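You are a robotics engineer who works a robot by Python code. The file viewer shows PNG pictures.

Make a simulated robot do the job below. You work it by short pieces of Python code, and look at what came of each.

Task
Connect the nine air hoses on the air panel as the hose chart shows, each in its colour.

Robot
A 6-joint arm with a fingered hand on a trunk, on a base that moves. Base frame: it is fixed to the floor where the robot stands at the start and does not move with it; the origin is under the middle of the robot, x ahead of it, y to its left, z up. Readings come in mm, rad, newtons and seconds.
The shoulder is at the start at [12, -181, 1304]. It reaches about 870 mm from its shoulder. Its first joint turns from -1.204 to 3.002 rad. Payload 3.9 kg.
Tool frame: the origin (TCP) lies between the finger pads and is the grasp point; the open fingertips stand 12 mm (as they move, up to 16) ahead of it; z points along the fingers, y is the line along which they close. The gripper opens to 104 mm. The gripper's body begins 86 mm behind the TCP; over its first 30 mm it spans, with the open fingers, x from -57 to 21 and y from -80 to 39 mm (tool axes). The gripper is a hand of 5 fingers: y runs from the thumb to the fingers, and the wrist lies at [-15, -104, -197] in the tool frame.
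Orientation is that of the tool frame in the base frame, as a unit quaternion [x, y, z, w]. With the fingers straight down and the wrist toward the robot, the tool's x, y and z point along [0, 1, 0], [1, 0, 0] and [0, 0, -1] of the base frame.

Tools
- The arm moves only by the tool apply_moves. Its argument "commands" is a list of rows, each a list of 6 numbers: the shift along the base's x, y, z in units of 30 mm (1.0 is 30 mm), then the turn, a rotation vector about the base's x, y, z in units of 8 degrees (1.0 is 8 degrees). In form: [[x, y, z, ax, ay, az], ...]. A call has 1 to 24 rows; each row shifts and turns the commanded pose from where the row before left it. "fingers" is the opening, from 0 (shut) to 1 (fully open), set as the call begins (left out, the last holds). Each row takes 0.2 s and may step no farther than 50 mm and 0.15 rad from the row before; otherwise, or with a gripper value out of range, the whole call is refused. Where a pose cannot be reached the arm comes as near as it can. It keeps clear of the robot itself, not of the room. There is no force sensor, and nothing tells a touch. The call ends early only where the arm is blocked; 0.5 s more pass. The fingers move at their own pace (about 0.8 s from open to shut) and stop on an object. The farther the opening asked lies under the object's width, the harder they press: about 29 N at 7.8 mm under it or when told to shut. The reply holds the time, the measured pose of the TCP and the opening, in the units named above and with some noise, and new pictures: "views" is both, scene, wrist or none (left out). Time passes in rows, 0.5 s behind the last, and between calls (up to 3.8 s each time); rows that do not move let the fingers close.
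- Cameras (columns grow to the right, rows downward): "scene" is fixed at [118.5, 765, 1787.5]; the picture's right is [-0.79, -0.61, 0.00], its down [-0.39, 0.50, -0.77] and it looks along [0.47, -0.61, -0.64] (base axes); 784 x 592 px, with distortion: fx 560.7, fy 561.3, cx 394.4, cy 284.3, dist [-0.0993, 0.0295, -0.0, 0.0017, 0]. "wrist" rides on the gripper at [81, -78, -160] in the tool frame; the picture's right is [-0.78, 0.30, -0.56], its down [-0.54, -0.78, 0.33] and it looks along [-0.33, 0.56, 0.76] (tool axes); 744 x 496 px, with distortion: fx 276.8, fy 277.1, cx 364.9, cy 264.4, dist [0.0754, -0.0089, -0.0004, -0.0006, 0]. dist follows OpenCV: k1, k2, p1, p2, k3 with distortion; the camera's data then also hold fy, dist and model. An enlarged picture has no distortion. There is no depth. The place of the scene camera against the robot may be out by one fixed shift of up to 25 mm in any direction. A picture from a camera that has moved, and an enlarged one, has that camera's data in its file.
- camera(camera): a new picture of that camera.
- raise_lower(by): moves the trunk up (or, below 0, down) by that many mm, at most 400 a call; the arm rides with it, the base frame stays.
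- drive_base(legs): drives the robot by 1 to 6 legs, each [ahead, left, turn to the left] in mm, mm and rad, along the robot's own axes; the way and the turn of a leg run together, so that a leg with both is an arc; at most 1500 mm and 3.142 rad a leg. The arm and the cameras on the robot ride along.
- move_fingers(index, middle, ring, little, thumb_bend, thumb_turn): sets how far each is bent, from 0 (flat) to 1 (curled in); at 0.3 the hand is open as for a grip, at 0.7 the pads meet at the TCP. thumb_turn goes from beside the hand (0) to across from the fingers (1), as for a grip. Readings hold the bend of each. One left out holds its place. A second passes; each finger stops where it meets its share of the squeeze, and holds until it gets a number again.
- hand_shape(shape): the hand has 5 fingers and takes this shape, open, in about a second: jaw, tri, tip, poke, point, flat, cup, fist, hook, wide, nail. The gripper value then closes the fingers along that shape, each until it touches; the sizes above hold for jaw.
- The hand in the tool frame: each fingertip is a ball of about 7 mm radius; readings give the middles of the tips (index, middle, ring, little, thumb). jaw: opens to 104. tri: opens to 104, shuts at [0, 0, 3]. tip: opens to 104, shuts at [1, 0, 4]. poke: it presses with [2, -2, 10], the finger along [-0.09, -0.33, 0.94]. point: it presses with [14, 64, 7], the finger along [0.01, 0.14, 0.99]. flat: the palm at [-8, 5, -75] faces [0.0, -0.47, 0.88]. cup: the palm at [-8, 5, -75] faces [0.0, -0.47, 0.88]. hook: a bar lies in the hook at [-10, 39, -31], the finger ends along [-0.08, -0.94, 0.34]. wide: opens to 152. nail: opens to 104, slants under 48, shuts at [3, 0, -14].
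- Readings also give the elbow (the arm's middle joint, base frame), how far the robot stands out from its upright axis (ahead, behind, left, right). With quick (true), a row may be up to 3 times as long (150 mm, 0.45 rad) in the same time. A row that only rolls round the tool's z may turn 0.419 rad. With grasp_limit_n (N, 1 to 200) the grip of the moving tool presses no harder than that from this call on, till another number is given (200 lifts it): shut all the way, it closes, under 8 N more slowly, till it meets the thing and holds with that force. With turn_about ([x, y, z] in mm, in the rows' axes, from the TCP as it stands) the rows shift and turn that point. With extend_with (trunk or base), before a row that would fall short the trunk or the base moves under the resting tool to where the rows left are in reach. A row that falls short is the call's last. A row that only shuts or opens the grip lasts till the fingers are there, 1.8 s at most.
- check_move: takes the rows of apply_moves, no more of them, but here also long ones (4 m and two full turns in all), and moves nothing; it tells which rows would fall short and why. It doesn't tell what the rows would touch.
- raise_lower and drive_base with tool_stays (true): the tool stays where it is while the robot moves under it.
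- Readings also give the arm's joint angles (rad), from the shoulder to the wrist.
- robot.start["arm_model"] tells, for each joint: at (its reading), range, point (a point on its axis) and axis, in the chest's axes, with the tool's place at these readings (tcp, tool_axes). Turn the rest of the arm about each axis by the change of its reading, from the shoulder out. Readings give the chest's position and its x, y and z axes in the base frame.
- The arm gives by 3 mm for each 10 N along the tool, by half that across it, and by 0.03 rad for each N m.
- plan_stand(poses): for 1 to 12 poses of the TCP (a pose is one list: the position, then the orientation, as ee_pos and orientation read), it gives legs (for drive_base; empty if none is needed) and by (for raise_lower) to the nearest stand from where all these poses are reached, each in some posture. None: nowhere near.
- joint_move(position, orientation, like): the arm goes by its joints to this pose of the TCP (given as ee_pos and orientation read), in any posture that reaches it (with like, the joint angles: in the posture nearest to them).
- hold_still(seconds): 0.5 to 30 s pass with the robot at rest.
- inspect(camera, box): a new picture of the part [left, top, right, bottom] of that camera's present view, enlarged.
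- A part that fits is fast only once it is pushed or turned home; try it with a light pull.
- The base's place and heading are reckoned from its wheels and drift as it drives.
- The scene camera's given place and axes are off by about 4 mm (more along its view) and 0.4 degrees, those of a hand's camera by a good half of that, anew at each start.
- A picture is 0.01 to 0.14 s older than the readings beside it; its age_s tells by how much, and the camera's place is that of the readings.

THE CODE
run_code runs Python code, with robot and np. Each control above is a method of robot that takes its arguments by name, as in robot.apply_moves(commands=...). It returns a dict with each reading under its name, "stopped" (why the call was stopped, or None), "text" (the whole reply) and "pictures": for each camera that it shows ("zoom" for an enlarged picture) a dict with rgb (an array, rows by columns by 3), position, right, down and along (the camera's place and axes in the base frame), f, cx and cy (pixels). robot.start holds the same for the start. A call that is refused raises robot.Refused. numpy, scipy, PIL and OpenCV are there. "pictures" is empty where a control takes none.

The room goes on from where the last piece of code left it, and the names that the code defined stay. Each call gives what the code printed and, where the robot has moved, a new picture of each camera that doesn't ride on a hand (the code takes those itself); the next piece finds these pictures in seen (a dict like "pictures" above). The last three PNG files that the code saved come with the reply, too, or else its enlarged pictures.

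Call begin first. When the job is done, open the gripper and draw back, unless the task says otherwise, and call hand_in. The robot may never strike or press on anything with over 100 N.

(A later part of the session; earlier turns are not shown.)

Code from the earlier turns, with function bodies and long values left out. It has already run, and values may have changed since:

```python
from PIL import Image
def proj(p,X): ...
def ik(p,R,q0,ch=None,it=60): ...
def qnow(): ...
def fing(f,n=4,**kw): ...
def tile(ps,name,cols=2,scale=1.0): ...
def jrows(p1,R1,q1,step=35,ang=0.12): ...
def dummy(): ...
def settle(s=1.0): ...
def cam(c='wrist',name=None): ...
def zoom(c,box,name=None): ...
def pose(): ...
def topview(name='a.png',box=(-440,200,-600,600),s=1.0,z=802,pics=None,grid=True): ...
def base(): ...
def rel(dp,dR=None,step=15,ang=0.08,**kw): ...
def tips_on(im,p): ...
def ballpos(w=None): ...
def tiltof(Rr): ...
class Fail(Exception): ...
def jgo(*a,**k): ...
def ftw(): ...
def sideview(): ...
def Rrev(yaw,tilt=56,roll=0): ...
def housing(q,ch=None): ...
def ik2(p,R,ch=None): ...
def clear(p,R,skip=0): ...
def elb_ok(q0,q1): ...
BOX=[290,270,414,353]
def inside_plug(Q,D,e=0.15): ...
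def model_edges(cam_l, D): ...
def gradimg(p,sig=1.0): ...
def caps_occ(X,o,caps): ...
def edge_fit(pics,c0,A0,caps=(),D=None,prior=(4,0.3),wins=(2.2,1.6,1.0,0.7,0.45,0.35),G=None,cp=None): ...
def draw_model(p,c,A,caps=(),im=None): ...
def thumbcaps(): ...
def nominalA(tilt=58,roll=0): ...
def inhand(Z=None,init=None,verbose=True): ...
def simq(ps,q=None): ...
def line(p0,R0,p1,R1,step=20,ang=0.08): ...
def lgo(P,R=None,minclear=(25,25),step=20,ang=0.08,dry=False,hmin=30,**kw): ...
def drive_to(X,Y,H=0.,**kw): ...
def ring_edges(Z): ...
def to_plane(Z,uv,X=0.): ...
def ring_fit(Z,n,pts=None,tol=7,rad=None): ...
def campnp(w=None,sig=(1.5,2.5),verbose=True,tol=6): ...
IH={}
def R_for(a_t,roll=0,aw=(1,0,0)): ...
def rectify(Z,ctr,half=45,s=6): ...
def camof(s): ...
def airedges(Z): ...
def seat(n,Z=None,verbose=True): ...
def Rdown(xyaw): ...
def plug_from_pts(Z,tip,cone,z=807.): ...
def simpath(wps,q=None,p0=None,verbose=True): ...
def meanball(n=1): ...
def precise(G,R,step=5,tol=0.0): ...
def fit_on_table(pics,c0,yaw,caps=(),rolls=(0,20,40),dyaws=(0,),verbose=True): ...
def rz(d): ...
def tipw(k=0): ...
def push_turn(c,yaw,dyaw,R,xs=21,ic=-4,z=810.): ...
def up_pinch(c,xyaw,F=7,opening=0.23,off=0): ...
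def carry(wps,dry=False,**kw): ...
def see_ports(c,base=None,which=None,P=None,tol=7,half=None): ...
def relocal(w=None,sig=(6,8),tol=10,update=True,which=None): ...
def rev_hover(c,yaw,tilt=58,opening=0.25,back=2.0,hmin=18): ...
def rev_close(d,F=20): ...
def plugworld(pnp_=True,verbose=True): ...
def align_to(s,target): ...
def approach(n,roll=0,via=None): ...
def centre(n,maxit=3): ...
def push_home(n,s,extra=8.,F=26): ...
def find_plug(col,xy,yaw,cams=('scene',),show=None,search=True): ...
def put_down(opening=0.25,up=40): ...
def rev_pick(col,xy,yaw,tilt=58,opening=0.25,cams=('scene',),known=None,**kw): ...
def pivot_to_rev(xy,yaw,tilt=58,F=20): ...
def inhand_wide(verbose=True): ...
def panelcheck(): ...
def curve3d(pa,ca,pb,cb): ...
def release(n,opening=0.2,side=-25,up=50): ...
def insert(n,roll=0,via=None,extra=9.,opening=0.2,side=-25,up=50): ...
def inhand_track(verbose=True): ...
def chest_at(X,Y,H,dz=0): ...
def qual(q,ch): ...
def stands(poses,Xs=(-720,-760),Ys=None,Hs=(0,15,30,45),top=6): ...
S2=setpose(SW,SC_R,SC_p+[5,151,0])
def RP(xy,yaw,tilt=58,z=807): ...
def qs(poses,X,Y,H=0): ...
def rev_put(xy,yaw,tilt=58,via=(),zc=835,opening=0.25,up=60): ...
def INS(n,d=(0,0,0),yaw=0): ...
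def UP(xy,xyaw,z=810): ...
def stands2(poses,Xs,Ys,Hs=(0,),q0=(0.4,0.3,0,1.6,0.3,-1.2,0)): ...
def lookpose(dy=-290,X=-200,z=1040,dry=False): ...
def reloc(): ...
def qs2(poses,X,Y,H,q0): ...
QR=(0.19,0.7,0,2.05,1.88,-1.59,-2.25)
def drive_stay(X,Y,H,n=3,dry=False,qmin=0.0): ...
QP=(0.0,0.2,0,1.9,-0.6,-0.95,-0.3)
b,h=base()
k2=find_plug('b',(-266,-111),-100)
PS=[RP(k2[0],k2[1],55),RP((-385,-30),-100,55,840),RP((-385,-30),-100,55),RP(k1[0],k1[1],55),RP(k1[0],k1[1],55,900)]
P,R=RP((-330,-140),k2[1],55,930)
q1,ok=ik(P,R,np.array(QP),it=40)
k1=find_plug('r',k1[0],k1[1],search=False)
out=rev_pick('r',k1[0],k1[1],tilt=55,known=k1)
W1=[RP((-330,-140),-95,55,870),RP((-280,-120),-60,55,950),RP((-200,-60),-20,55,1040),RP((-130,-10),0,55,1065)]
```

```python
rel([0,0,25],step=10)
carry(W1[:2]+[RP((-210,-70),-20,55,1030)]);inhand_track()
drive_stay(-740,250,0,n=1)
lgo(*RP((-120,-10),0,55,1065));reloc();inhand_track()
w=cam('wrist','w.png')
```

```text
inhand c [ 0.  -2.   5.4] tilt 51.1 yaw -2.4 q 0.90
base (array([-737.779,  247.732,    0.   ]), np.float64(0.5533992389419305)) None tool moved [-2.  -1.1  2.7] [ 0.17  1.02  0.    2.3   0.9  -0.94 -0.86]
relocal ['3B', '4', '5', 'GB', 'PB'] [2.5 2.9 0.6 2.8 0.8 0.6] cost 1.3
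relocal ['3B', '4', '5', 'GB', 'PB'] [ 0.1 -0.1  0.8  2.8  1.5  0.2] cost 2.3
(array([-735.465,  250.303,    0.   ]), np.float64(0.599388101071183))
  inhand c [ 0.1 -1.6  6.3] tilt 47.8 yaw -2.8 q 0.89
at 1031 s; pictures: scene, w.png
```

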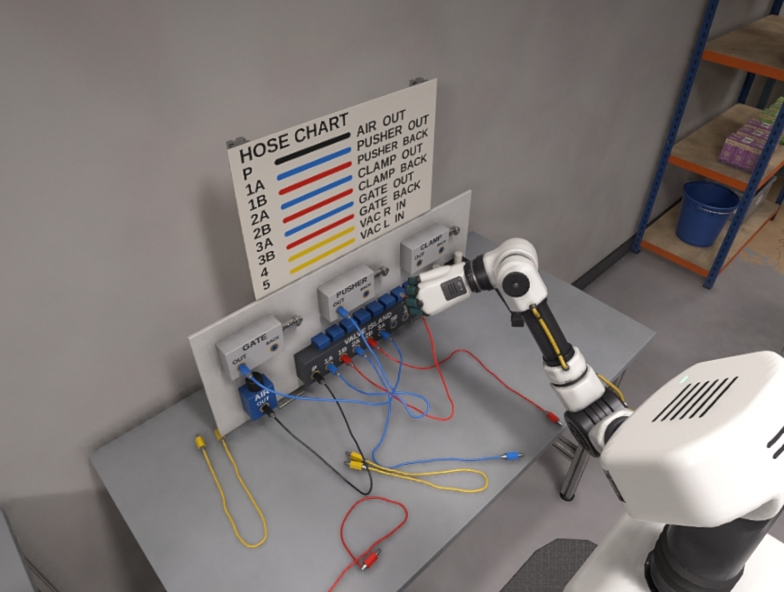

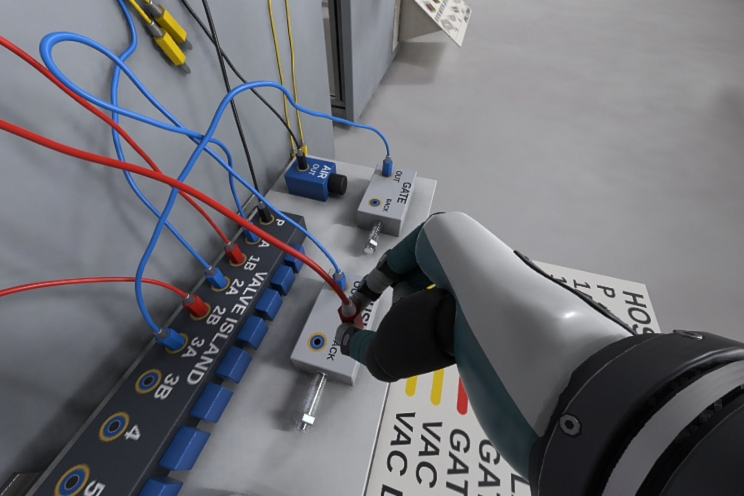

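```python
fing(0,1,grasp_limit_n=24)
out=insert('PB',side=-60,up=60);tile(out,'a.png',3)
```

```text
inhand c [-0.8 -1.8  6.1] tilt 46.7 yaw -1.7 q 0.90
  pnp {'3B': 1.0, '4': 1.0, 'GB': 1.0, 'PB': 0.7} [-1.2  0.6  0.5  1.9  1.4 -0.4] cost 3.4
pre [-23.8   1.6  22.5] [0.999 0.025 0.021]
  inhand c [-0.5 -1.8  6.4] tilt 46.4 yaw -3.4 q 0.85
  pnp {'3B': 1.0, '4': 1.0, 'GB': 1.0} [-1.  -0.2  0.6  1.7 -1.  -1.2] cost 1.3
at6 [-6.1 -0.8 -1. ] [ 0.999 -0.031  0.006]
  inhand c [-0.5 -1.7  6.5] tilt 46.3 yaw -3.2 q 0.84
  pnp {'3B': 1.0, '4': 1.0, 'GB': 1.0} [-1.4 -0.2 -0.4  1.5 -1.1 -0.8] cost 1.8
at6b [-6.3 -0.4 -0. ] [ 1.    -0.028  0.009]
  5.00   4.30   0.40  -1.00  48.00   0.84
 11.00   9.30   0.70  -0.90  47.00   0.83
 17.00  10.60   0.80  -0.50  47.00   0.85
 23.00  14.10  -0.70  -0.70  47.00   0.83
 15.50  13.10  -0.80  -1.60  47.00   0.84
seat PB gap 0.92 roll 28 pitch 0.9 yaw -0.1 score 3.68
at 1051 s; pictures: scene, a.png
```

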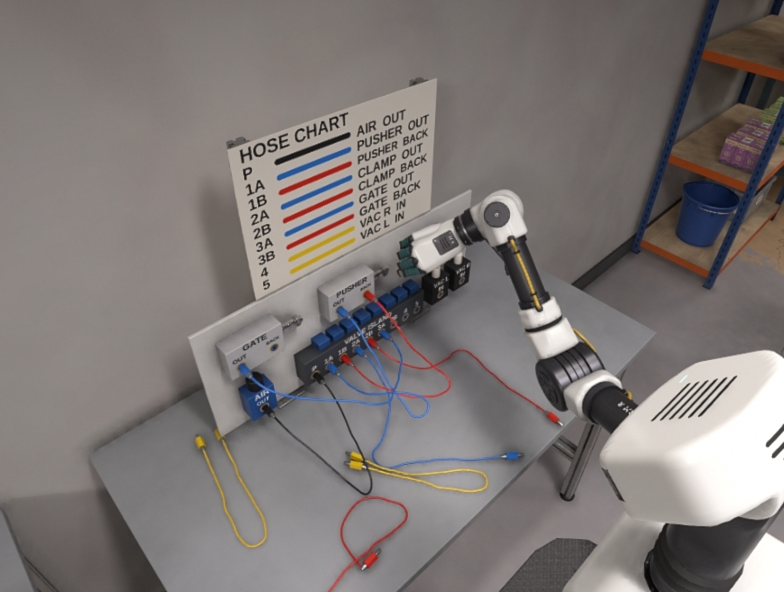

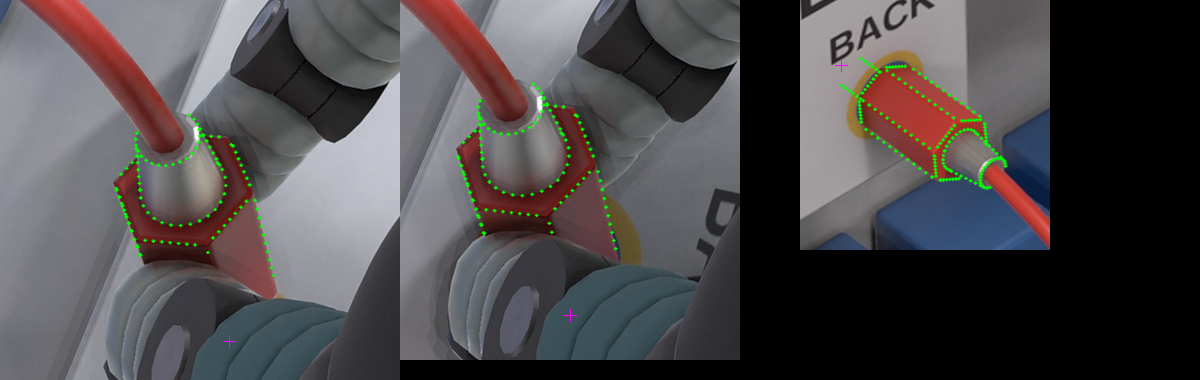

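```python
p,R=pose();lgo(p+[-60,0,30],R);lookpose(z=1100,X=-220)
PS=[RP((-365,470),100,58,900),RP((-365,470),100),RP((-350,400),65,58,900)]
o=stands2(PS,Xs=(-760,-800,-840),Ys=range(100,500,40),Hs=(35,45,55),q0=QR);dummy()
```

```text
(0.21, -800, 100, 55, [0.1, 0.3, 1.35, 1.24, -1.74, -2.54], [0.59, 0.58, 2.17, 1.52, -1.09, -1.74])
(0.21, -840, 140, 55, [0.01, 0.42, 1.29, 1.53, -1.74, -2.6], [0.59, 0.91, 2.11, 1.66, -0.84, -1.84])
(0.18, -840, 100, 55, [0.17, 0.33, 1.14, 1.37, -1.77, -2.64], [0.69, 0.66, 2.04, 1.54, -1.06, -1.82])
(0.16, -800, 140, 55, [-0.06, 0.39, 1.48, 1.39, -1.69, -2.51], [0.49, 0.86, 2.24, 1.64, -0.83, -1.73])
at 1055 s; pictures: scene
```

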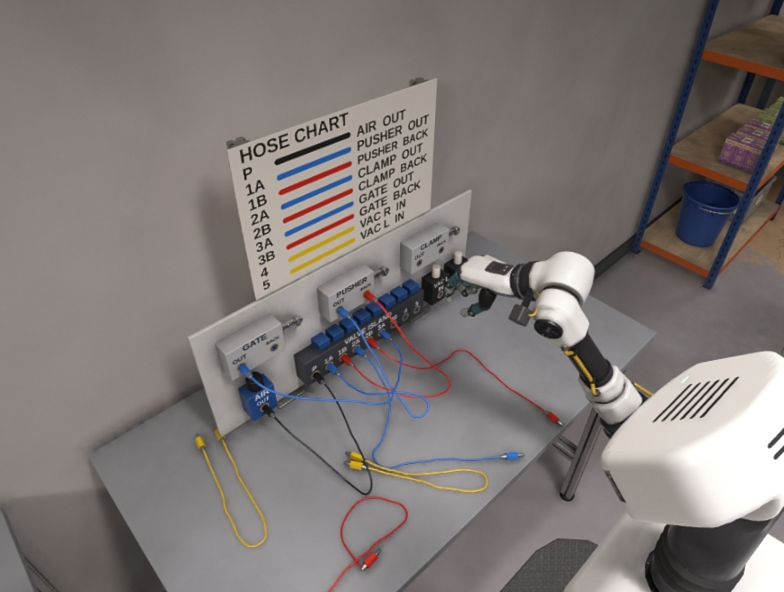

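```python
PS=[RP((-365,470),100,58,900),RP((-365,470),100),RP((-360,470),80,58,900)]
for st in ((-820,310,45),(-820,260,48),(-840,220,52),(-800,330,40)): qs2(PS,*st,QR)
```

```text
(-820, 310, 45)
   (True, 0.25, [0.32, 0.75, 1.8, 1.96, -1.7, -2.38], [157.0, 172.0], [-451.0, 104.0, 966.0])
   (True, 0.19, [0.28, 0.59, 1.61, 1.77, -1.76, -2.6], [66.0, 174.0], [-481.0, 131.0, 931.0])
   (True, 0.19, [0.07, 0.96, 2.04, 1.95, -1.16, -2.24], [156.0, 222.0], [-461.0, 30.0, 1003.0])
(-820, 260, 48)
   (True, 0.25, [0.38, 0.67, 1.77, 1.87, -1.7, -2.33], [156.0, 172.0], [-444.0, 101.0, 954.0])
   (True, 0.21, [0.33, 0.53, 1.58, 1.7, -1.74, -2.56], [65.0, 173.0], [-474.0, 122.0, 925.0])
   (True, 0.33, [0.14, 0.82, 2.03, 1.79, -1.22, -2.13], [155.0, 222.0], [-458.0, 31.0, 970.0])
(-840, 220, 52)
   (True, 0.25, [0.44, 0.66, 1.66, 1.84, -1.7, -2.35], [156.0, 172.0], [-445.0, 100.0, 961.0])
   (True, 0.23, [0.4, 0.54, 1.46, 1.68, -1.72, -2.59], [65.0, 174.0], [-472.0, 120.0, 934.0])
   (True, 0.36, [0.21, 0.79, 1.94, 1.76, -1.23, -2.13], [155.0, 222.0], [-458.0, 32.0, 967.0])
(-800, 330, 40)
   (True, 0.17, [0.34, 0.65, 1.86, 1.91, -1.78, -2.33], [156.0, 172.0], [-460.0, 119.0, 946.0])
   (True, 0.12, [0.28, 0.51, 1.67, 1.71, -1.83, -2.57], [65.0, 174.0], [-491.0, 144.0, 916.0])
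   (True, 0.31, [0.11, 0.83, 2.09, 1.85, -1.28, -2.18], [156.0, 222.0], [-478.0, 46.0, 970.0])
at 1055 s; pictures: none, as the robot has not moved
```

```python
drive_to(-820,280,0);drive_to(-820,280,47);settle(0.5);print(pose()[0])
w=cam('wrist','w.png');relocal(w,sig=(10,12),tol=14)
print(proj(w,[[-365,470,807]]))
```

```text
base (array([-824.198,  277.535,    0.   ]), np.float64(0.08372608545344166)) None
base (array([-820.828,  284.459,    0.   ]), np.float64(47.00896950666787)) None
[-251.934  467.281 1098.7  ]
too few ports []
[ 29.162 518.042]
at 1061 s; pictures: scene, w.png
```

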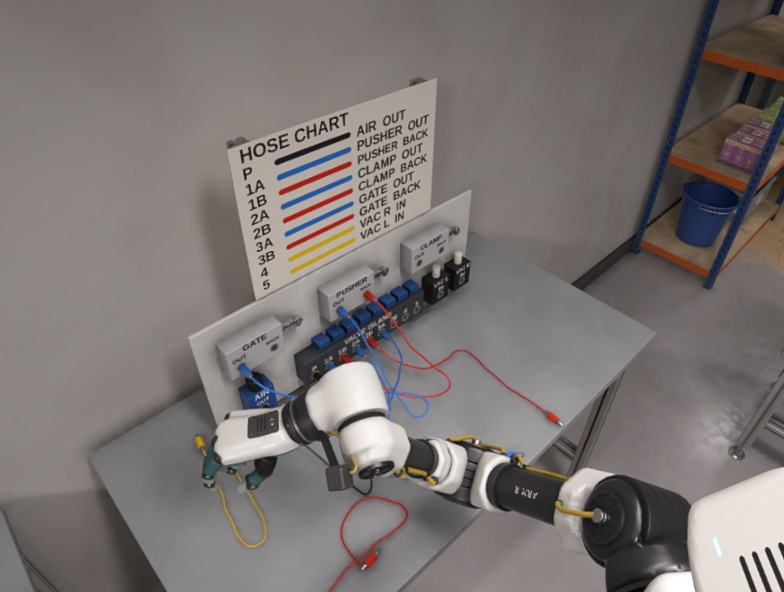

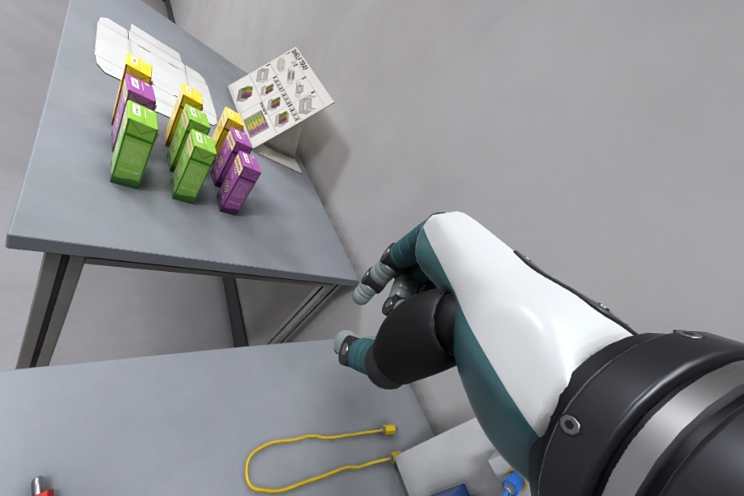

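```python
P,R=RP((-365,470),100,58,950);q1,ok=ik(P,R,np.array(QR),it=40)
rows,ps=jrows(P,R,q1,35,0.12);print(np.array([p for p,_ in ps])[::3].round())
jgo(P,R,q1);settle(0.5)
w=cam('wrist','w.png');print(proj(w,[[-365,470,807]]))
kr=find_plug('r',(-365,470),100,cams=('wrist',));print(kr[:2]);Image.fromarray(kr[2]).save('a.png')
```

```text
[[-252.  467. 1099.]
 [-258.  466. 1061.]
 [-267.  464. 1024.]
 [-279.  462.  993.]
 [-293.  462.  969.]
 [-311.  463.  953.]
 [-332.  465.  945.]
 [-354.  467.  947.]]
[169.815 259.581]
plug [-360.302  474.889  805.147] yaw 100.9 pitch -0.5 score 129/165
(array([-359.095,  472.906,  807.085]), np.float64(100.94870917388869))
at 1067 s; pictures: scene, w.png, a.png
```

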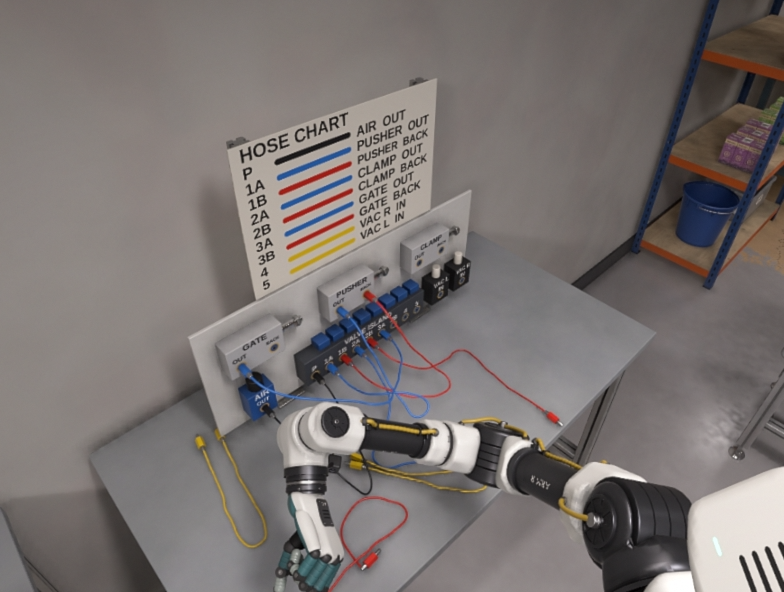

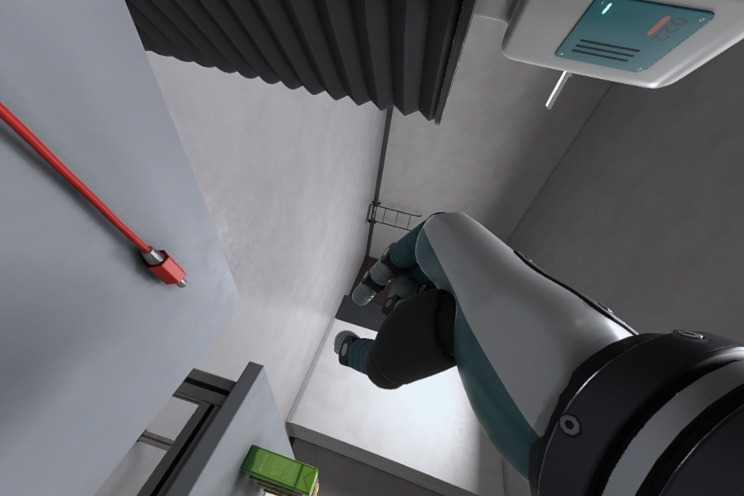

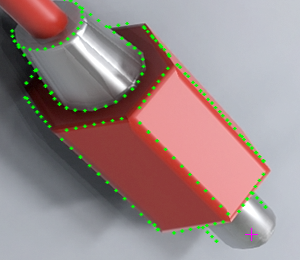

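```python
out=rev_pick('r',kr[0],kr[1],tilt=58,known=kr);tile(out,'a.png',3)
rel([0,0,40],step=10);lgo(*RP((-360,470),75,58,930));inhand_track()
drive_stay(-840,480,15,dry=True)
```

```text
plug [-359.915  472.246  806.905] yaw 101.3 pitch -0.1 score 133/158
 wrist offset [-0.849 -0.618 -0.189]
ball z 807.5 widths 11.6 7.6
inhand c [ 0.076 -0.473  4.584] tilt 57.7 yaw -2.5 tip [-13.811  -1.613  26.535] score 107/117
  inhand c [ 0.  -0.5  4.6] tilt 57.7 yaw -2.6 q 0.91
  inhand c [-0.4 -0.7  4.3] tilt 55.8 yaw -1.1 q 0.92
(0.34, [0.34, 0.46, 2.06, 1.56, -1.54, -1.98])
(0.31, [0.2, 0.83, 2.09, 1.85, -1.3, -2.09])
(0.21, [0.42, 0.35, 1.98, 1.58, -1.74, -2.05])
(0.35, [0.34, 0.64, 1.99, 1.83, -1.6, -2.14])
(0.02, [0.52, 0.24, 1.86, 1.59, -1.93, -2.13])
(0.08, [0.49, 0.47, 1.83, 1.79, -1.87, -2.19])
at 1079 s; pictures: scene, a.png
```

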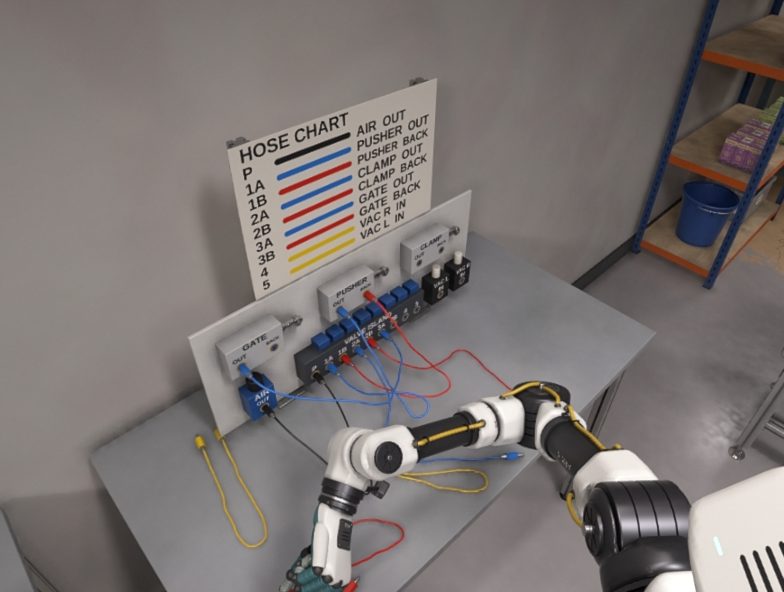

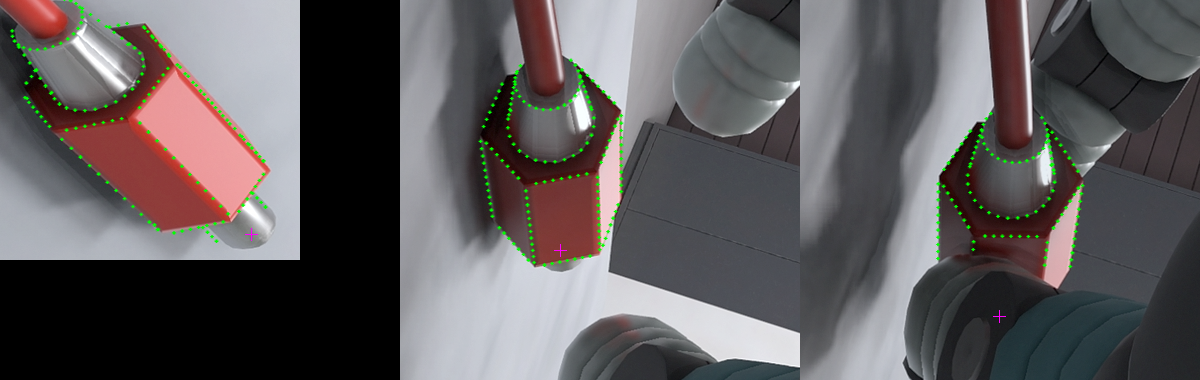

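```python
lgo(*RP((-350,465),72,58,1060));fing(0,1,grasp_limit_n=23);inhand_track()
S1=zoom('scene',[200,350,520,590])
b,h=base();drive_to(b[0],b[1],24);S2=zoom('scene',[200,350,520,590])
b,h=base();drive_to(b[0],b[1],0);S3=zoom('scene',[280,330,600,570]);print(pose(),qnow().round(2));inhand_track()
tile([S1['rgb'],S2['rgb'],S3['rgb']],'a.png',3,0.65)
```

```text
lgo: ok True jump 0.07 clear [145.815 246.764] housing [189.095 238.192] elbow 1025 q [ 0.22  1.46  0.    2.25  2.21 -0.78 -1.91] 
Traceback (most recent call last):
  File "code180", line 2, in <module>
    lgo(*RP((-350,465),72,58,1060));fing(0,1,grasp_limit_n=23);inhand_track()
    ~~~^^^^^^^^^^^^^^^^^^^^^^^^^^^^
  File "code54", line 10, in lgo
    raise Fail('lgo')
Fail: lgo
at 1079 s; pictures: none, as the robot has not moved
```

```python
drive_stay(-835,330,32,n=1)
lgo(*RP((-350,465),62,58,1060),dry=True)
lgo(*RP((-350,465),62,58,1060));fing(0,1,grasp_limit_n=23);inhand_track()
S1=zoom('scene',[200,350,520,590])
b,h=base();drive_to(b[0],b[1],16);S2=zoom('scene',[200,350,520,590])
b,h=base();drive_to(b[0],b[1],0);S3=zoom('scene',[280,330,600,570]);print(pose(),qnow().round(2));inhand_track()
tile([S1['rgb'],S2['rgb'],S3['rgb']],'a.png',3,0.65)
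```

```text
base (array([-834.575,  326.345,    0.   ]), np.float64(32.11206683326646)) None tool moved [ 1.7 -2.1 -0.3] [ 0.36  0.51  0.    2.01  1.65 -1.58 -2.04]
lgo: ok True jump 0.07 clear [145.537 251.039] housing [187.478 237.685] elbow 942 q [ 0.52  0.65  0.    2.25  1.62 -1.44 -1.56] every row is in reach
fingertips at the last pose, as now bent (base frame): [[447.0, 588.0, 1058.0], [427.0, 541.0, 1099.0], [431.0, 542.0, 1117.0], [433.0, 543.0, 1130.0], [465.0, 572.0, 1060.0]]
  inhand c [-0.1  0.9  5.1] tilt 54.3 yaw -6.8 q 0.88
base (array([-831.299,  326.306,    0.   ]), np.float64(15.381699215446421)) None
base (array([-836.583,  327.667,    0.   ]), np.float64(-0.14545703259888623)) None
(array([-353.678,  185.408, 1061.8  ]), array([[-0.461, -0.497,  0.735],
       [-0.264,  0.868,  0.421],
       [-0.847, -0.001, -0.531]])) [ 0.52  0.65  0.    2.25  1.62 -1.45 -1.56]
  inhand c [-0.2 -0.1  4.4] tilt 52.4 yaw -3.6 q 0.86
at 1094 s; pictures: scene, a.png
```

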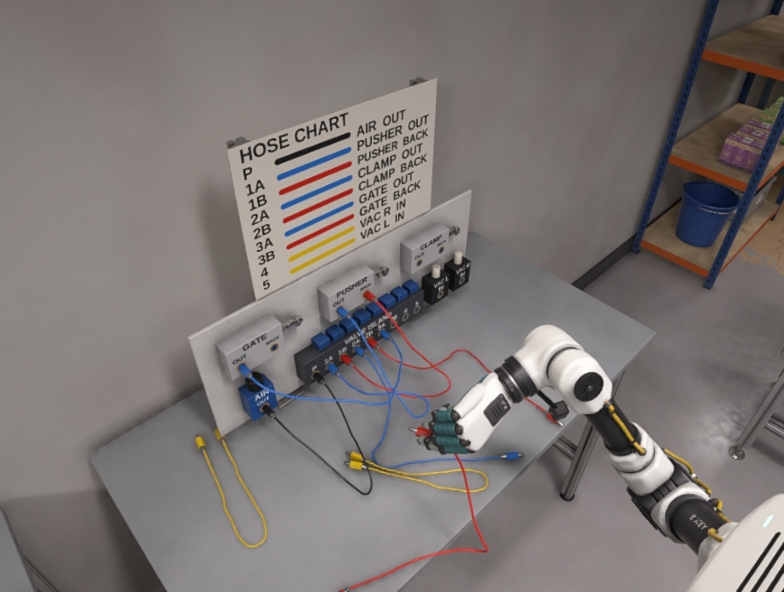

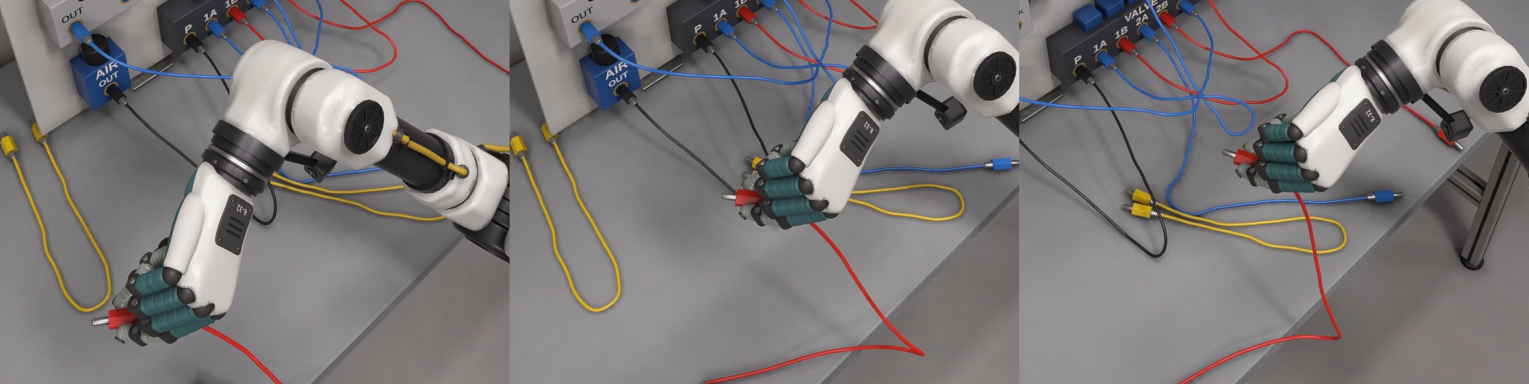

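```python
carry([RP((-310,140),0,58,1070),RP((-285,70),-45,58,1070)],dry=True)
carry([RP((-310,140),0,58,1070),RP((-285,70),-45,58,1070)]);inhand_track()
S1=cam('scene')
b,h=base();drive_to(b[0],b[1]-170,0);inhand_track();print(pose()[0])
topview('a.png');
```

```text
carry: ok True clear [256.471 261.846] housing [325.72  378.847] qmin [ 0.49 -0.18  2.21 -0.19 -1.7  -1.56] qmax [ 0.61  0.65  2.38  1.62 -1.39 -1.2 ] every row is in reach
fingertips at the last pose, as now bent (base frame): [[449.0, 185.0, 1069.0], [412.0, 218.0, 1109.0], [411.0, 214.0, 1127.0], [411.0, 212.0, 1140.0], [429.0, 174.0, 1070.0]]
  inhand c [-0.  -0.2  5.2] tilt 52.2 yaw -0.4 q 0.90
base (array([-830.799,  156.607,    0.   ]), np.float64(-0.5465274891904629)) None
  inhand c [ 0.8 -0.6  5.4] tilt 52.1 yaw -3.1 q 0.85
[-289.428  -99.281 1071.4  ]
at 1105 s; pictures: scene, a.png
```

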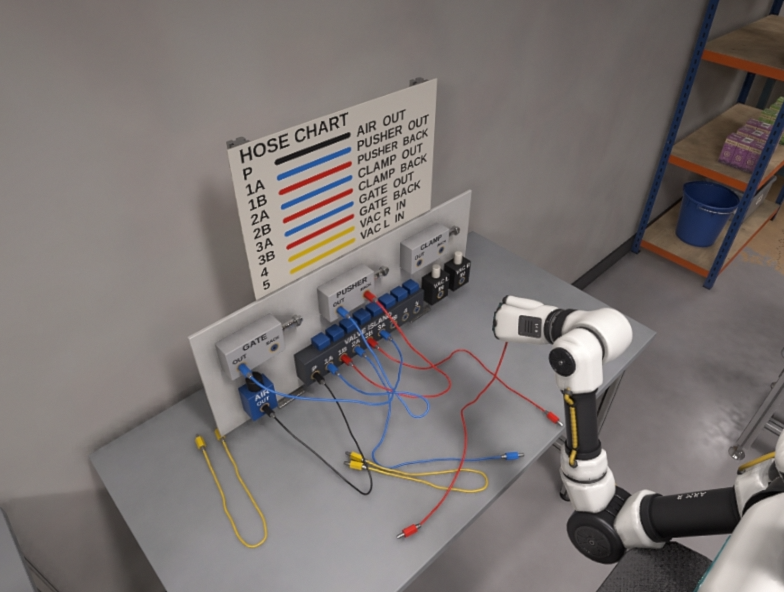

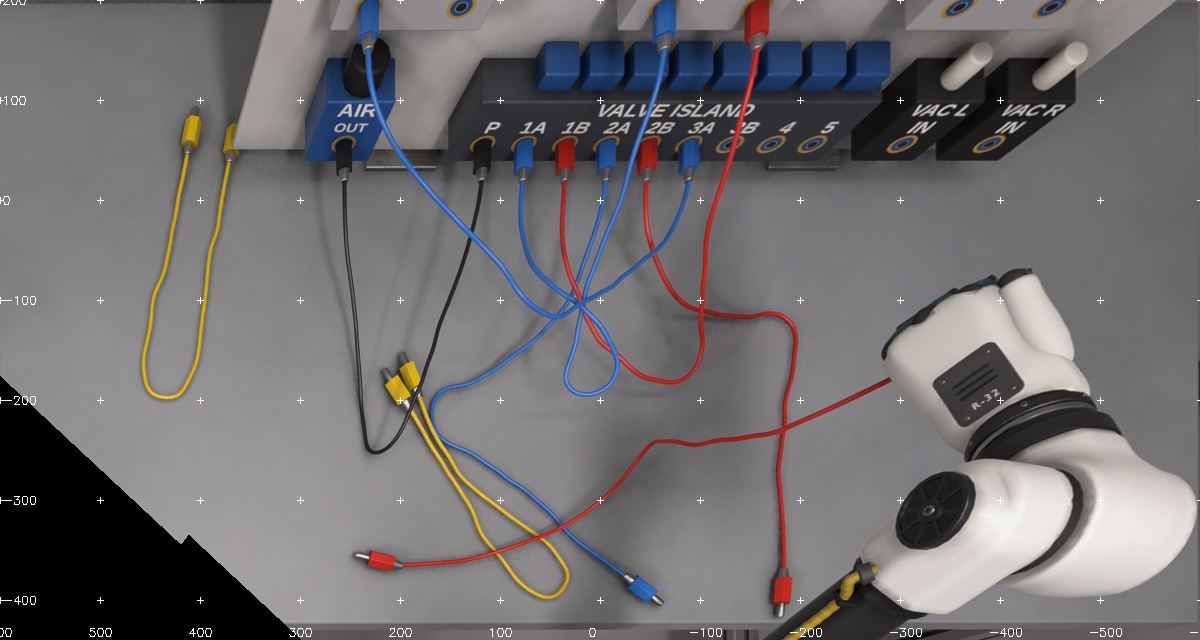

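```python
p,R=pose();lgo(p+[10,-20,70],R)
ims=[]
for i in range(3):
    b,h=base();drive_to(b[0],b[1]-95,0);ims.append(zoom('scene',[330,330,610,540])['rgb'])
inhand_track();print(pose()[0]);tile(ims,'a.png',3,0.65)
```

```text
base (array([-836.077,   59.947,    0.   ]), np.float64(-0.37464015065121575)) None
base (array([-829.072,  -34.384,    0.   ]), np.float64(-0.4892317096773805)) None
base (array([-831.231, -127.848,    0.   ]), np.float64(-0.4892317096773805)) None
  inhand c [ 0.5 -0.5  5.3] tilt 49.3 yaw -2.8 q 0.89
[-278.422 -407.005 1142.8  ]
at 1114 s; pictures: scene, a.png
```

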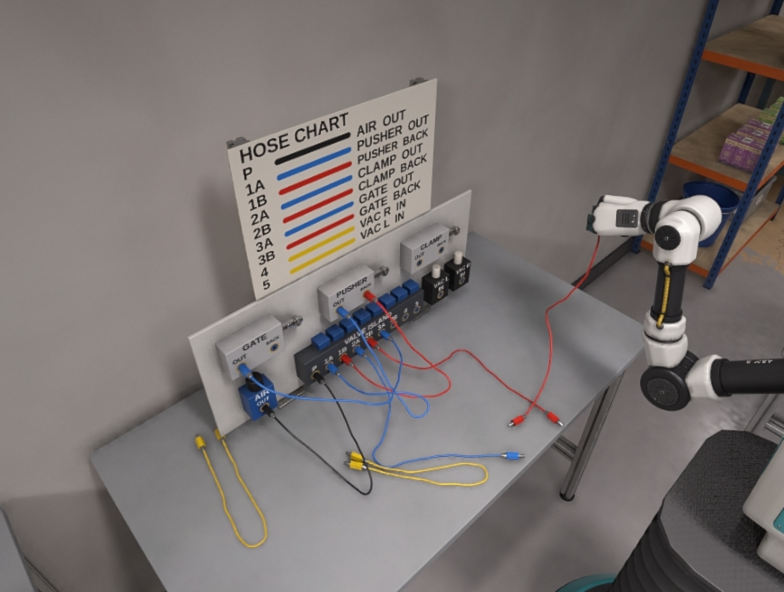

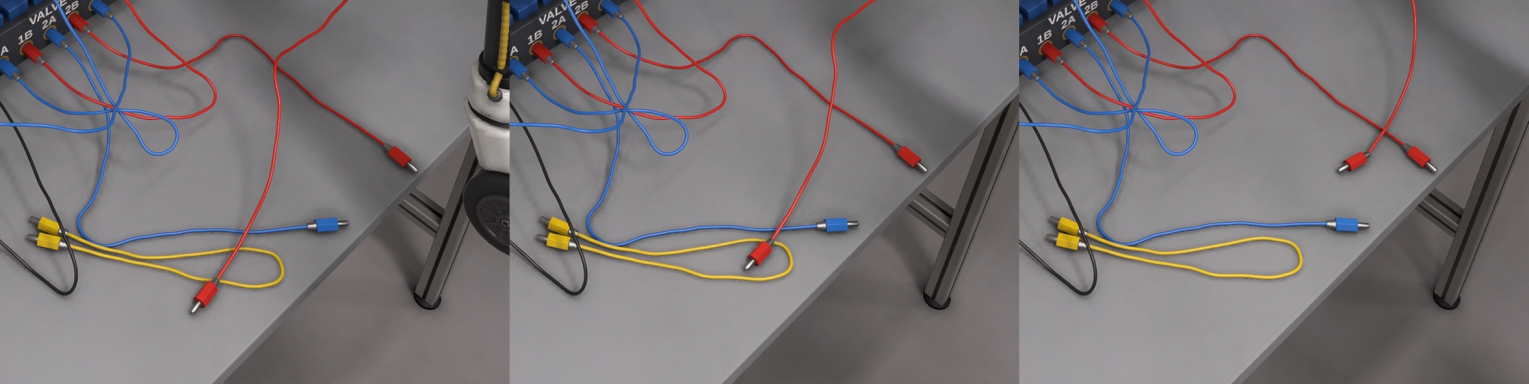

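```python
b,h=base();drive_to(b[0],b[1]-150,0);print(pose()[0]);S1=zoom('scene',[420,250,700,460])
W2=[RP((-250,-600),-40,58,1020),RP((-190,-590),-10,58,920)]
carry(W2,dry=True)
Image.fromarray(S1['rgb']).save('a.png');inhand_track();
```

```text
base (array([-836.526, -279.853,    0.   ]), np.float64(-0.71841482772971)) None
[-278.975 -558.236 1142.   ]
carry: ok True clear [116.45  370.063] housing [183.259 310.978] qmin [ 0.43 -0.06  1.71 -0.1  -1.79 -1.68] qmax [ 0.83  0.47  2.17  1.   -1.08 -1.11] every row is in reach
fingertips at the last pose, as now bent (base frame): [[403.0, -477.0, 918.0], [353.0, -471.0, 960.0], [355.0, -474.0, 979.0], [356.0, -476.0, 991.0], [393.0, -497.0, 919.0]]
  inhand c [0.8 0.1 5.5] tilt 48.4 yaw -4.5 q 0.87
at 1118 s; pictures: scene, a.png
```

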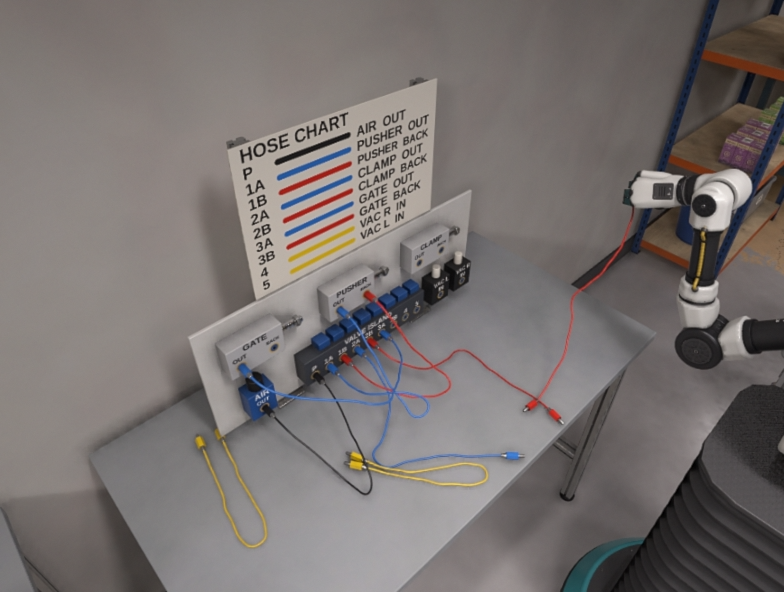

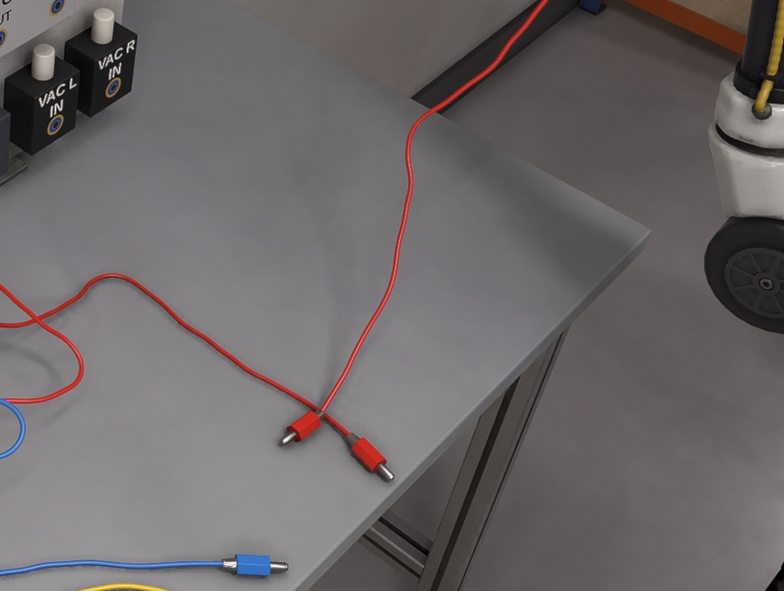

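```python
p,R=pose();lgo(p+[10,0,55],R,step=8);S1=zoom('scene',[420,250,700,460])
p,R=pose();lgo(p+[10,-70,0],R,step=8);S2=zoom('scene',[420,250,700,460]);inhand_track()
carry([RP((-230,-630),-35,58,1050),RP((-180,-600),-10,58,920)]);S3=zoom('scene',[420,250,700,460]);inhand_track()
tile([S1['rgb'],S2['rgb'],S3['rgb']],'a.png',3,0.65)
```

```text
inhand c [0.6 0.2 5.4] tilt 47.0 yaw -4.7 q 0.87
  inhand c [-0.2 -0.2  4.7] tilt 46.4 yaw -5.5 q 0.82
at 1129 s; pictures: scene, a.png
```

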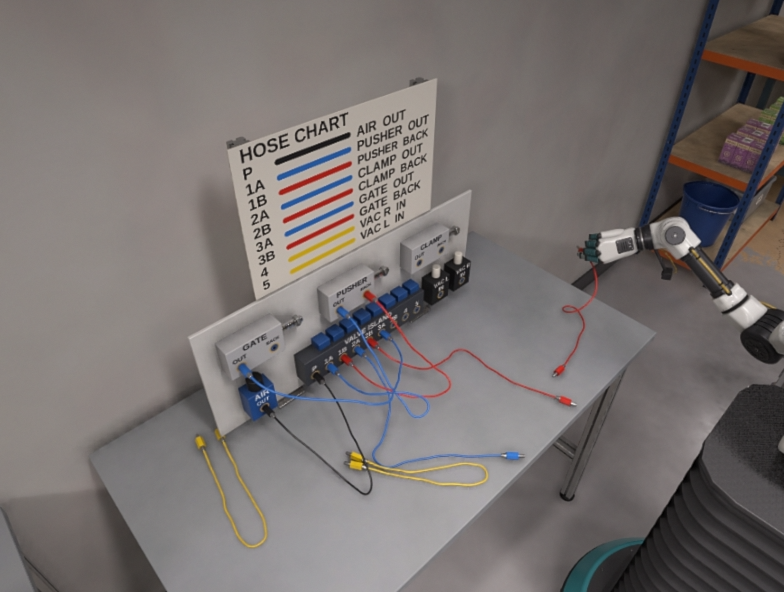

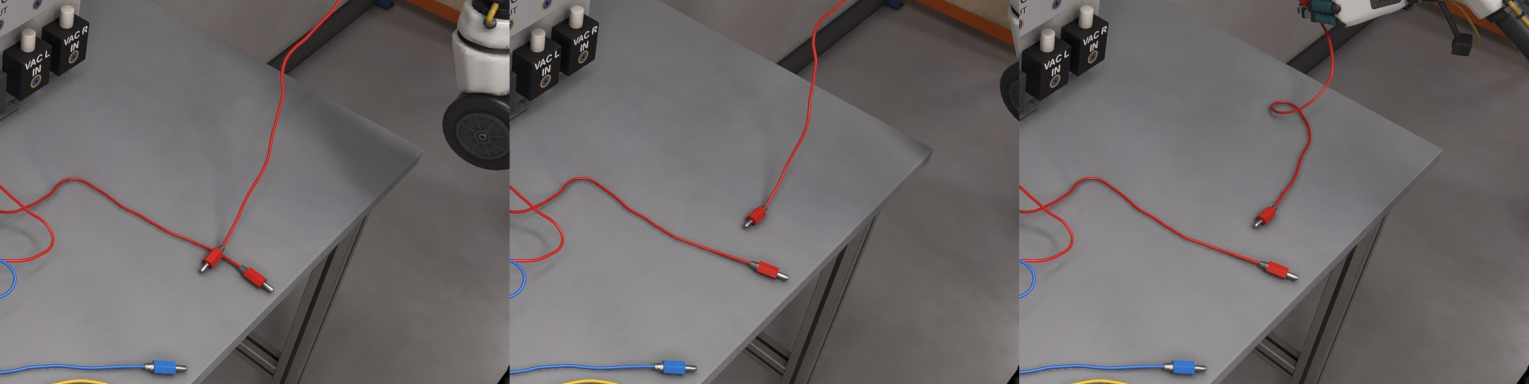

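```python
def relevel(F=22,tilt=None):
    b=meanball();rel([0,0,812-b[2]],step=8);settle(0.5);fing(0,2,grasp_limit_n=4)
    b=meanball();rel([0,0,806.8-b[2]],step=2);settle(0.5);Z=zoom('wrist',BOX)
    fing(0,2,grasp_limit_n=10);rel([0,0,8],step=4);r=fing(0,2,grasp_limit_n=F);print('width',r['width'])
    c,A,im=inhand();IH['c'],IH['A']=c,A;c,A,im=inhand_track();return Z,im
drive_stay(-740,-250,0,n=1)
carry([RP((-140,-520),10,58,880),RP((-130,-440),20,58,850)]);S1=zoom('scene',[420,230,700,440])
Z,im=relevel();S2=zoom('scene',[420,230,700,440])
tile([S1['rgb'],S2['rgb'],im],'a.png',3,0.65)
```

```text
base (array([-731.687, -253.016,    0.   ]), np.float64(0.3702049830188535)) None tool moved [ 0.3 -0.4  0.4] [ 0.1   0.91  0.    1.99  1.25 -0.75 -1.52]
width 8.0
inhand c [-0.087 -0.491  4.028] tilt 57.4 yaw -5.4 tip [-14.025  -2.929  25.84 ] score 103/114
  inhand c [-0.1 -0.5  4. ] tilt 57.4 yaw -5.3 q 0.91
at 1143 s; pictures: scene, a.png
```

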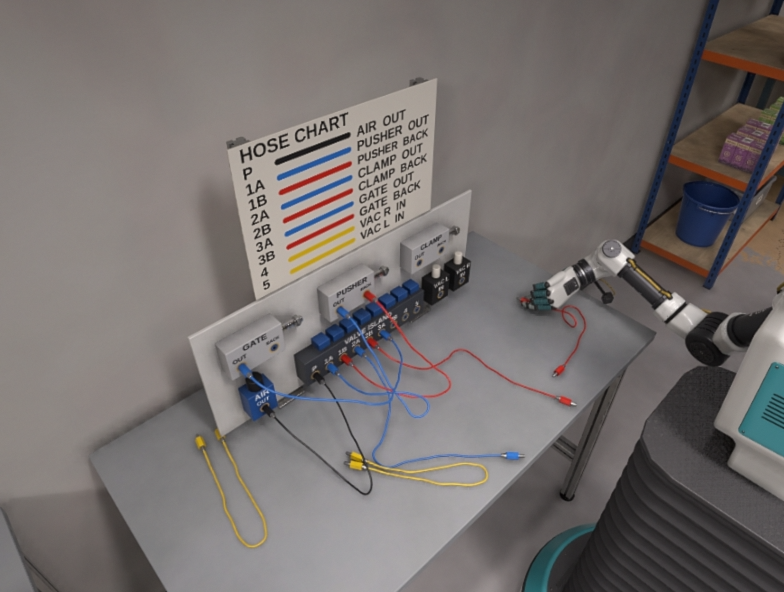

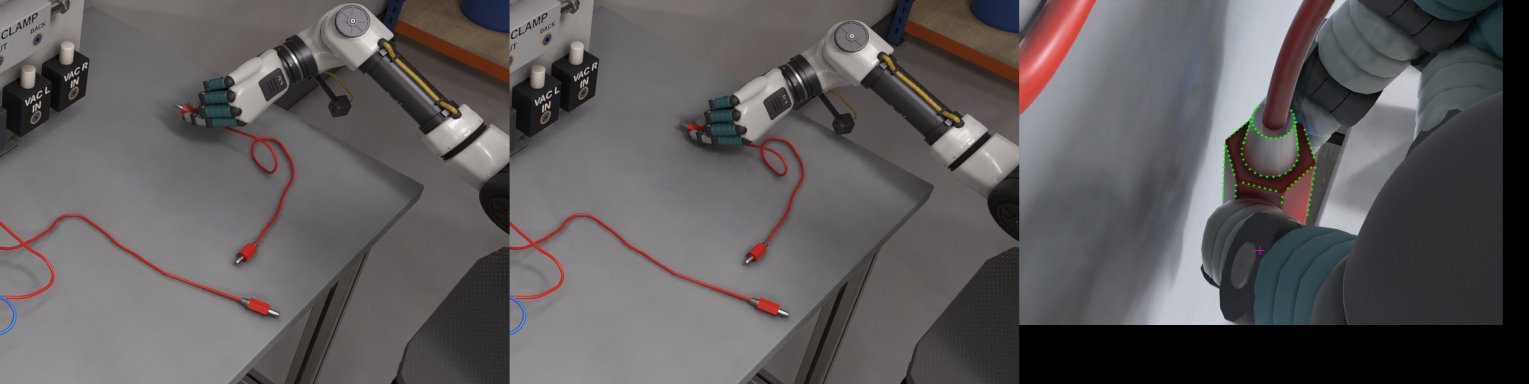

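```python
rel([0,0,35],step=10);lgo(*RP((-125,-420),8,58,890))
b,h=base();drive_to(b[0],b[1]+210,0)
drive_stay(-720,130,0,n=1);reloc();inhand_track()
topview('a.png',box=(-450,100,-600,200),s=1.5);
```

```text
base (array([-734.826,  -39.343,    0.   ]), np.float64(0.19831764447960643)) None
base (array([-718.672,  136.243,    0.   ]), np.float64(-0.03086547357272149)) None tool moved [0.4 5.3 0.9] [ 0.41  0.74  0.    1.58  1.58 -1.14 -2.11]
relocal ['CB', 'VL'] [0.9 7.  0.5 1.8 0.  2.1] cost 0.5
relocal ['CB', 'VL'] [ 0.1  0.1  0.5  1.7 -0.  -0.2] cost 0.3
(array([-718.644,  142.274,    0.   ]), np.float64(0.08060758714348391))
  inhand c [-0.1 -0.8  4.5] tilt 55.9 yaw -3.9 q 0.89
at 1152 s; pictures: scene, a.png
```

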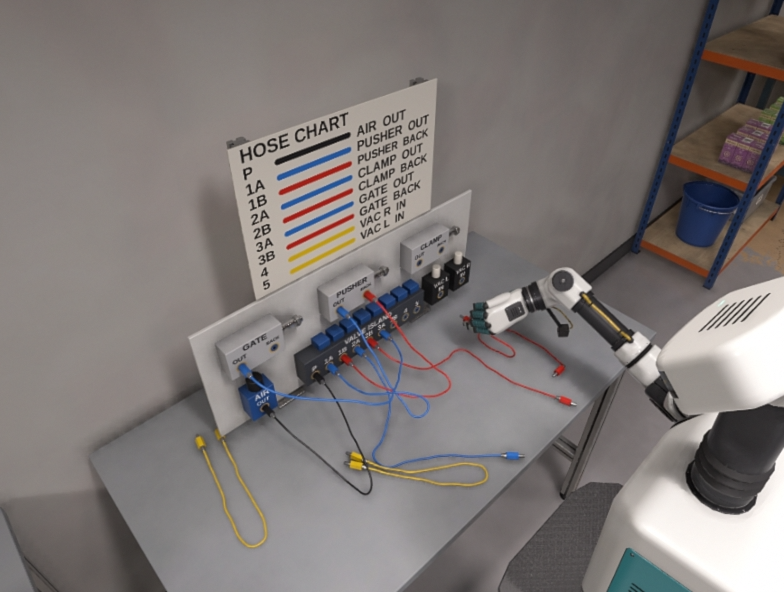

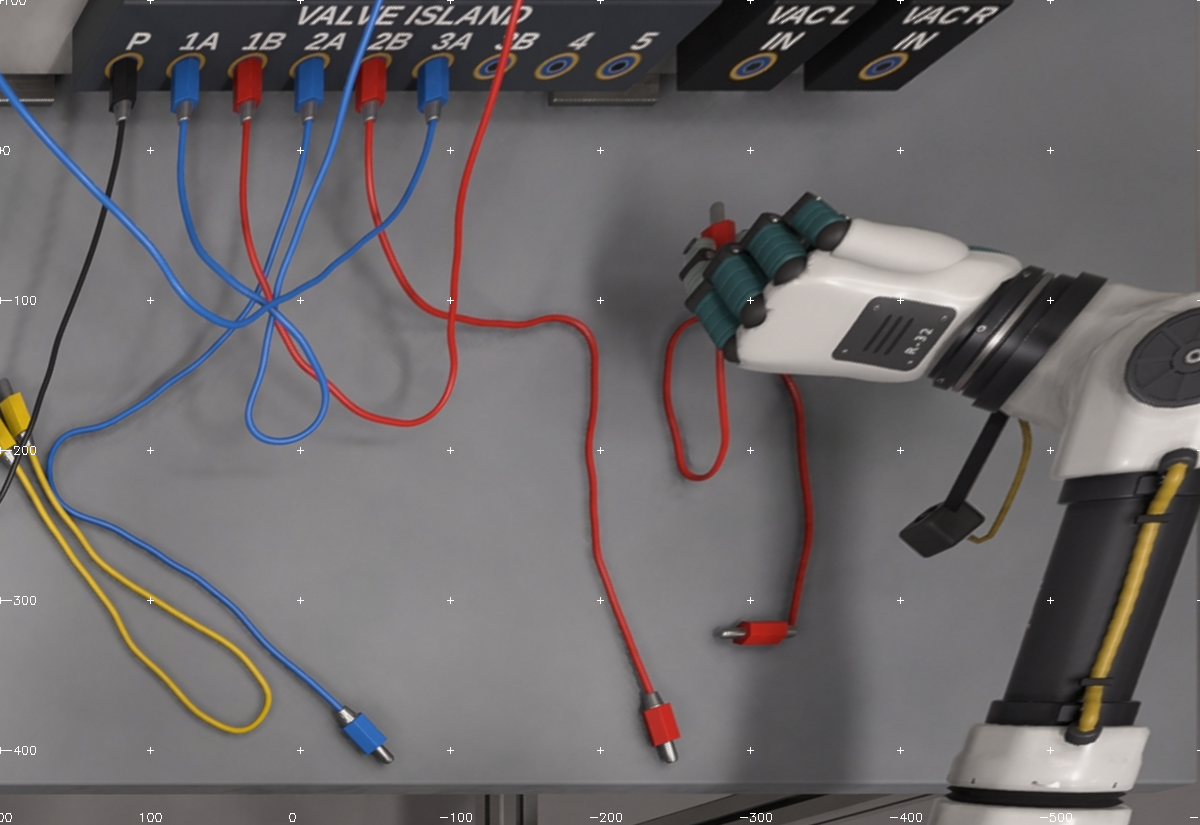

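```python
out=insert('3B',via=[-45,-70,22],side=-130,up=30);tile(out,'b.png',3)
p,R=pose();lgo(p+[-70,0,130],R);lookpose(dy=-450,z=1080)
topview('a.png',box=(-450,100,-600,200),s=1.5);
```

```text
inhand c [-0.9 -0.5  4.8] tilt 55.1 yaw -1.8 q 0.90
  pnp {'3B': 0.9, '4': 1.0, '5': 1.0, 'GB': 0.6} [-0.4 -2.1 -0.3  0.9 -2.6  4.9] cost 4.2
pre [-24.   -0.7  22.6] [0.999 0.039 0.014]
  inhand c [-0.4 -0.6  4.9] tilt 55.5 yaw -3.2 q 0.86
  pnp {'4': 1.0, '5': 1.0, 'GB': 1.0} [-0.6 -0.9 -0.9  1.1 -1.5  5. ] cost 10.5
at6 [-6.5 -1.  -0.4] [ 1.    -0.019 -0.003]
  inhand c [-0.5 -0.5  5. ] tilt 55.5 yaw -3.1 q 0.86
  pnp {'4': 1.0, '5': 1.0, 'GB': 1.0} [ 0.5 -1.  -1.   2.  -1.9  5.9] cost 12.7
at6b [-5.9  0.4 -0.5] [ 1.    -0.018 -0.003]
  5.00   5.10  -1.20   0.40  54.00   0.88
 11.00   7.20   0.40  -1.30  54.00   0.86
 17.00   9.30  -0.80  -0.60  54.00   0.86
 23.00  14.50  -0.60  -0.40  54.00   0.84
 15.50  13.70  -0.40  -0.60  55.00   0.85
seat 3B gap 0.15 roll 26 pitch -2.2 yaw 0.1 score 2.91
Traceback (most recent call last):
  File "code188", line 3, in <module>
    p,R=pose();lgo(p+[-70,0,130],R);lookpose(dy=-450,z=1080)
                                    ~~~~~~~~^^^^^^^^^^^^^^^^
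  File "code146", line 4, in lookpose
    b,h=base();P=b+rz(h)@[X+740,dy,z];R=Rv(10+h,25);q1,ok=ik(P,R,QV,it=40);assert ok
                                                                                  ^^
AssertionError
at 1175 s; pictures: scene, b.png
```

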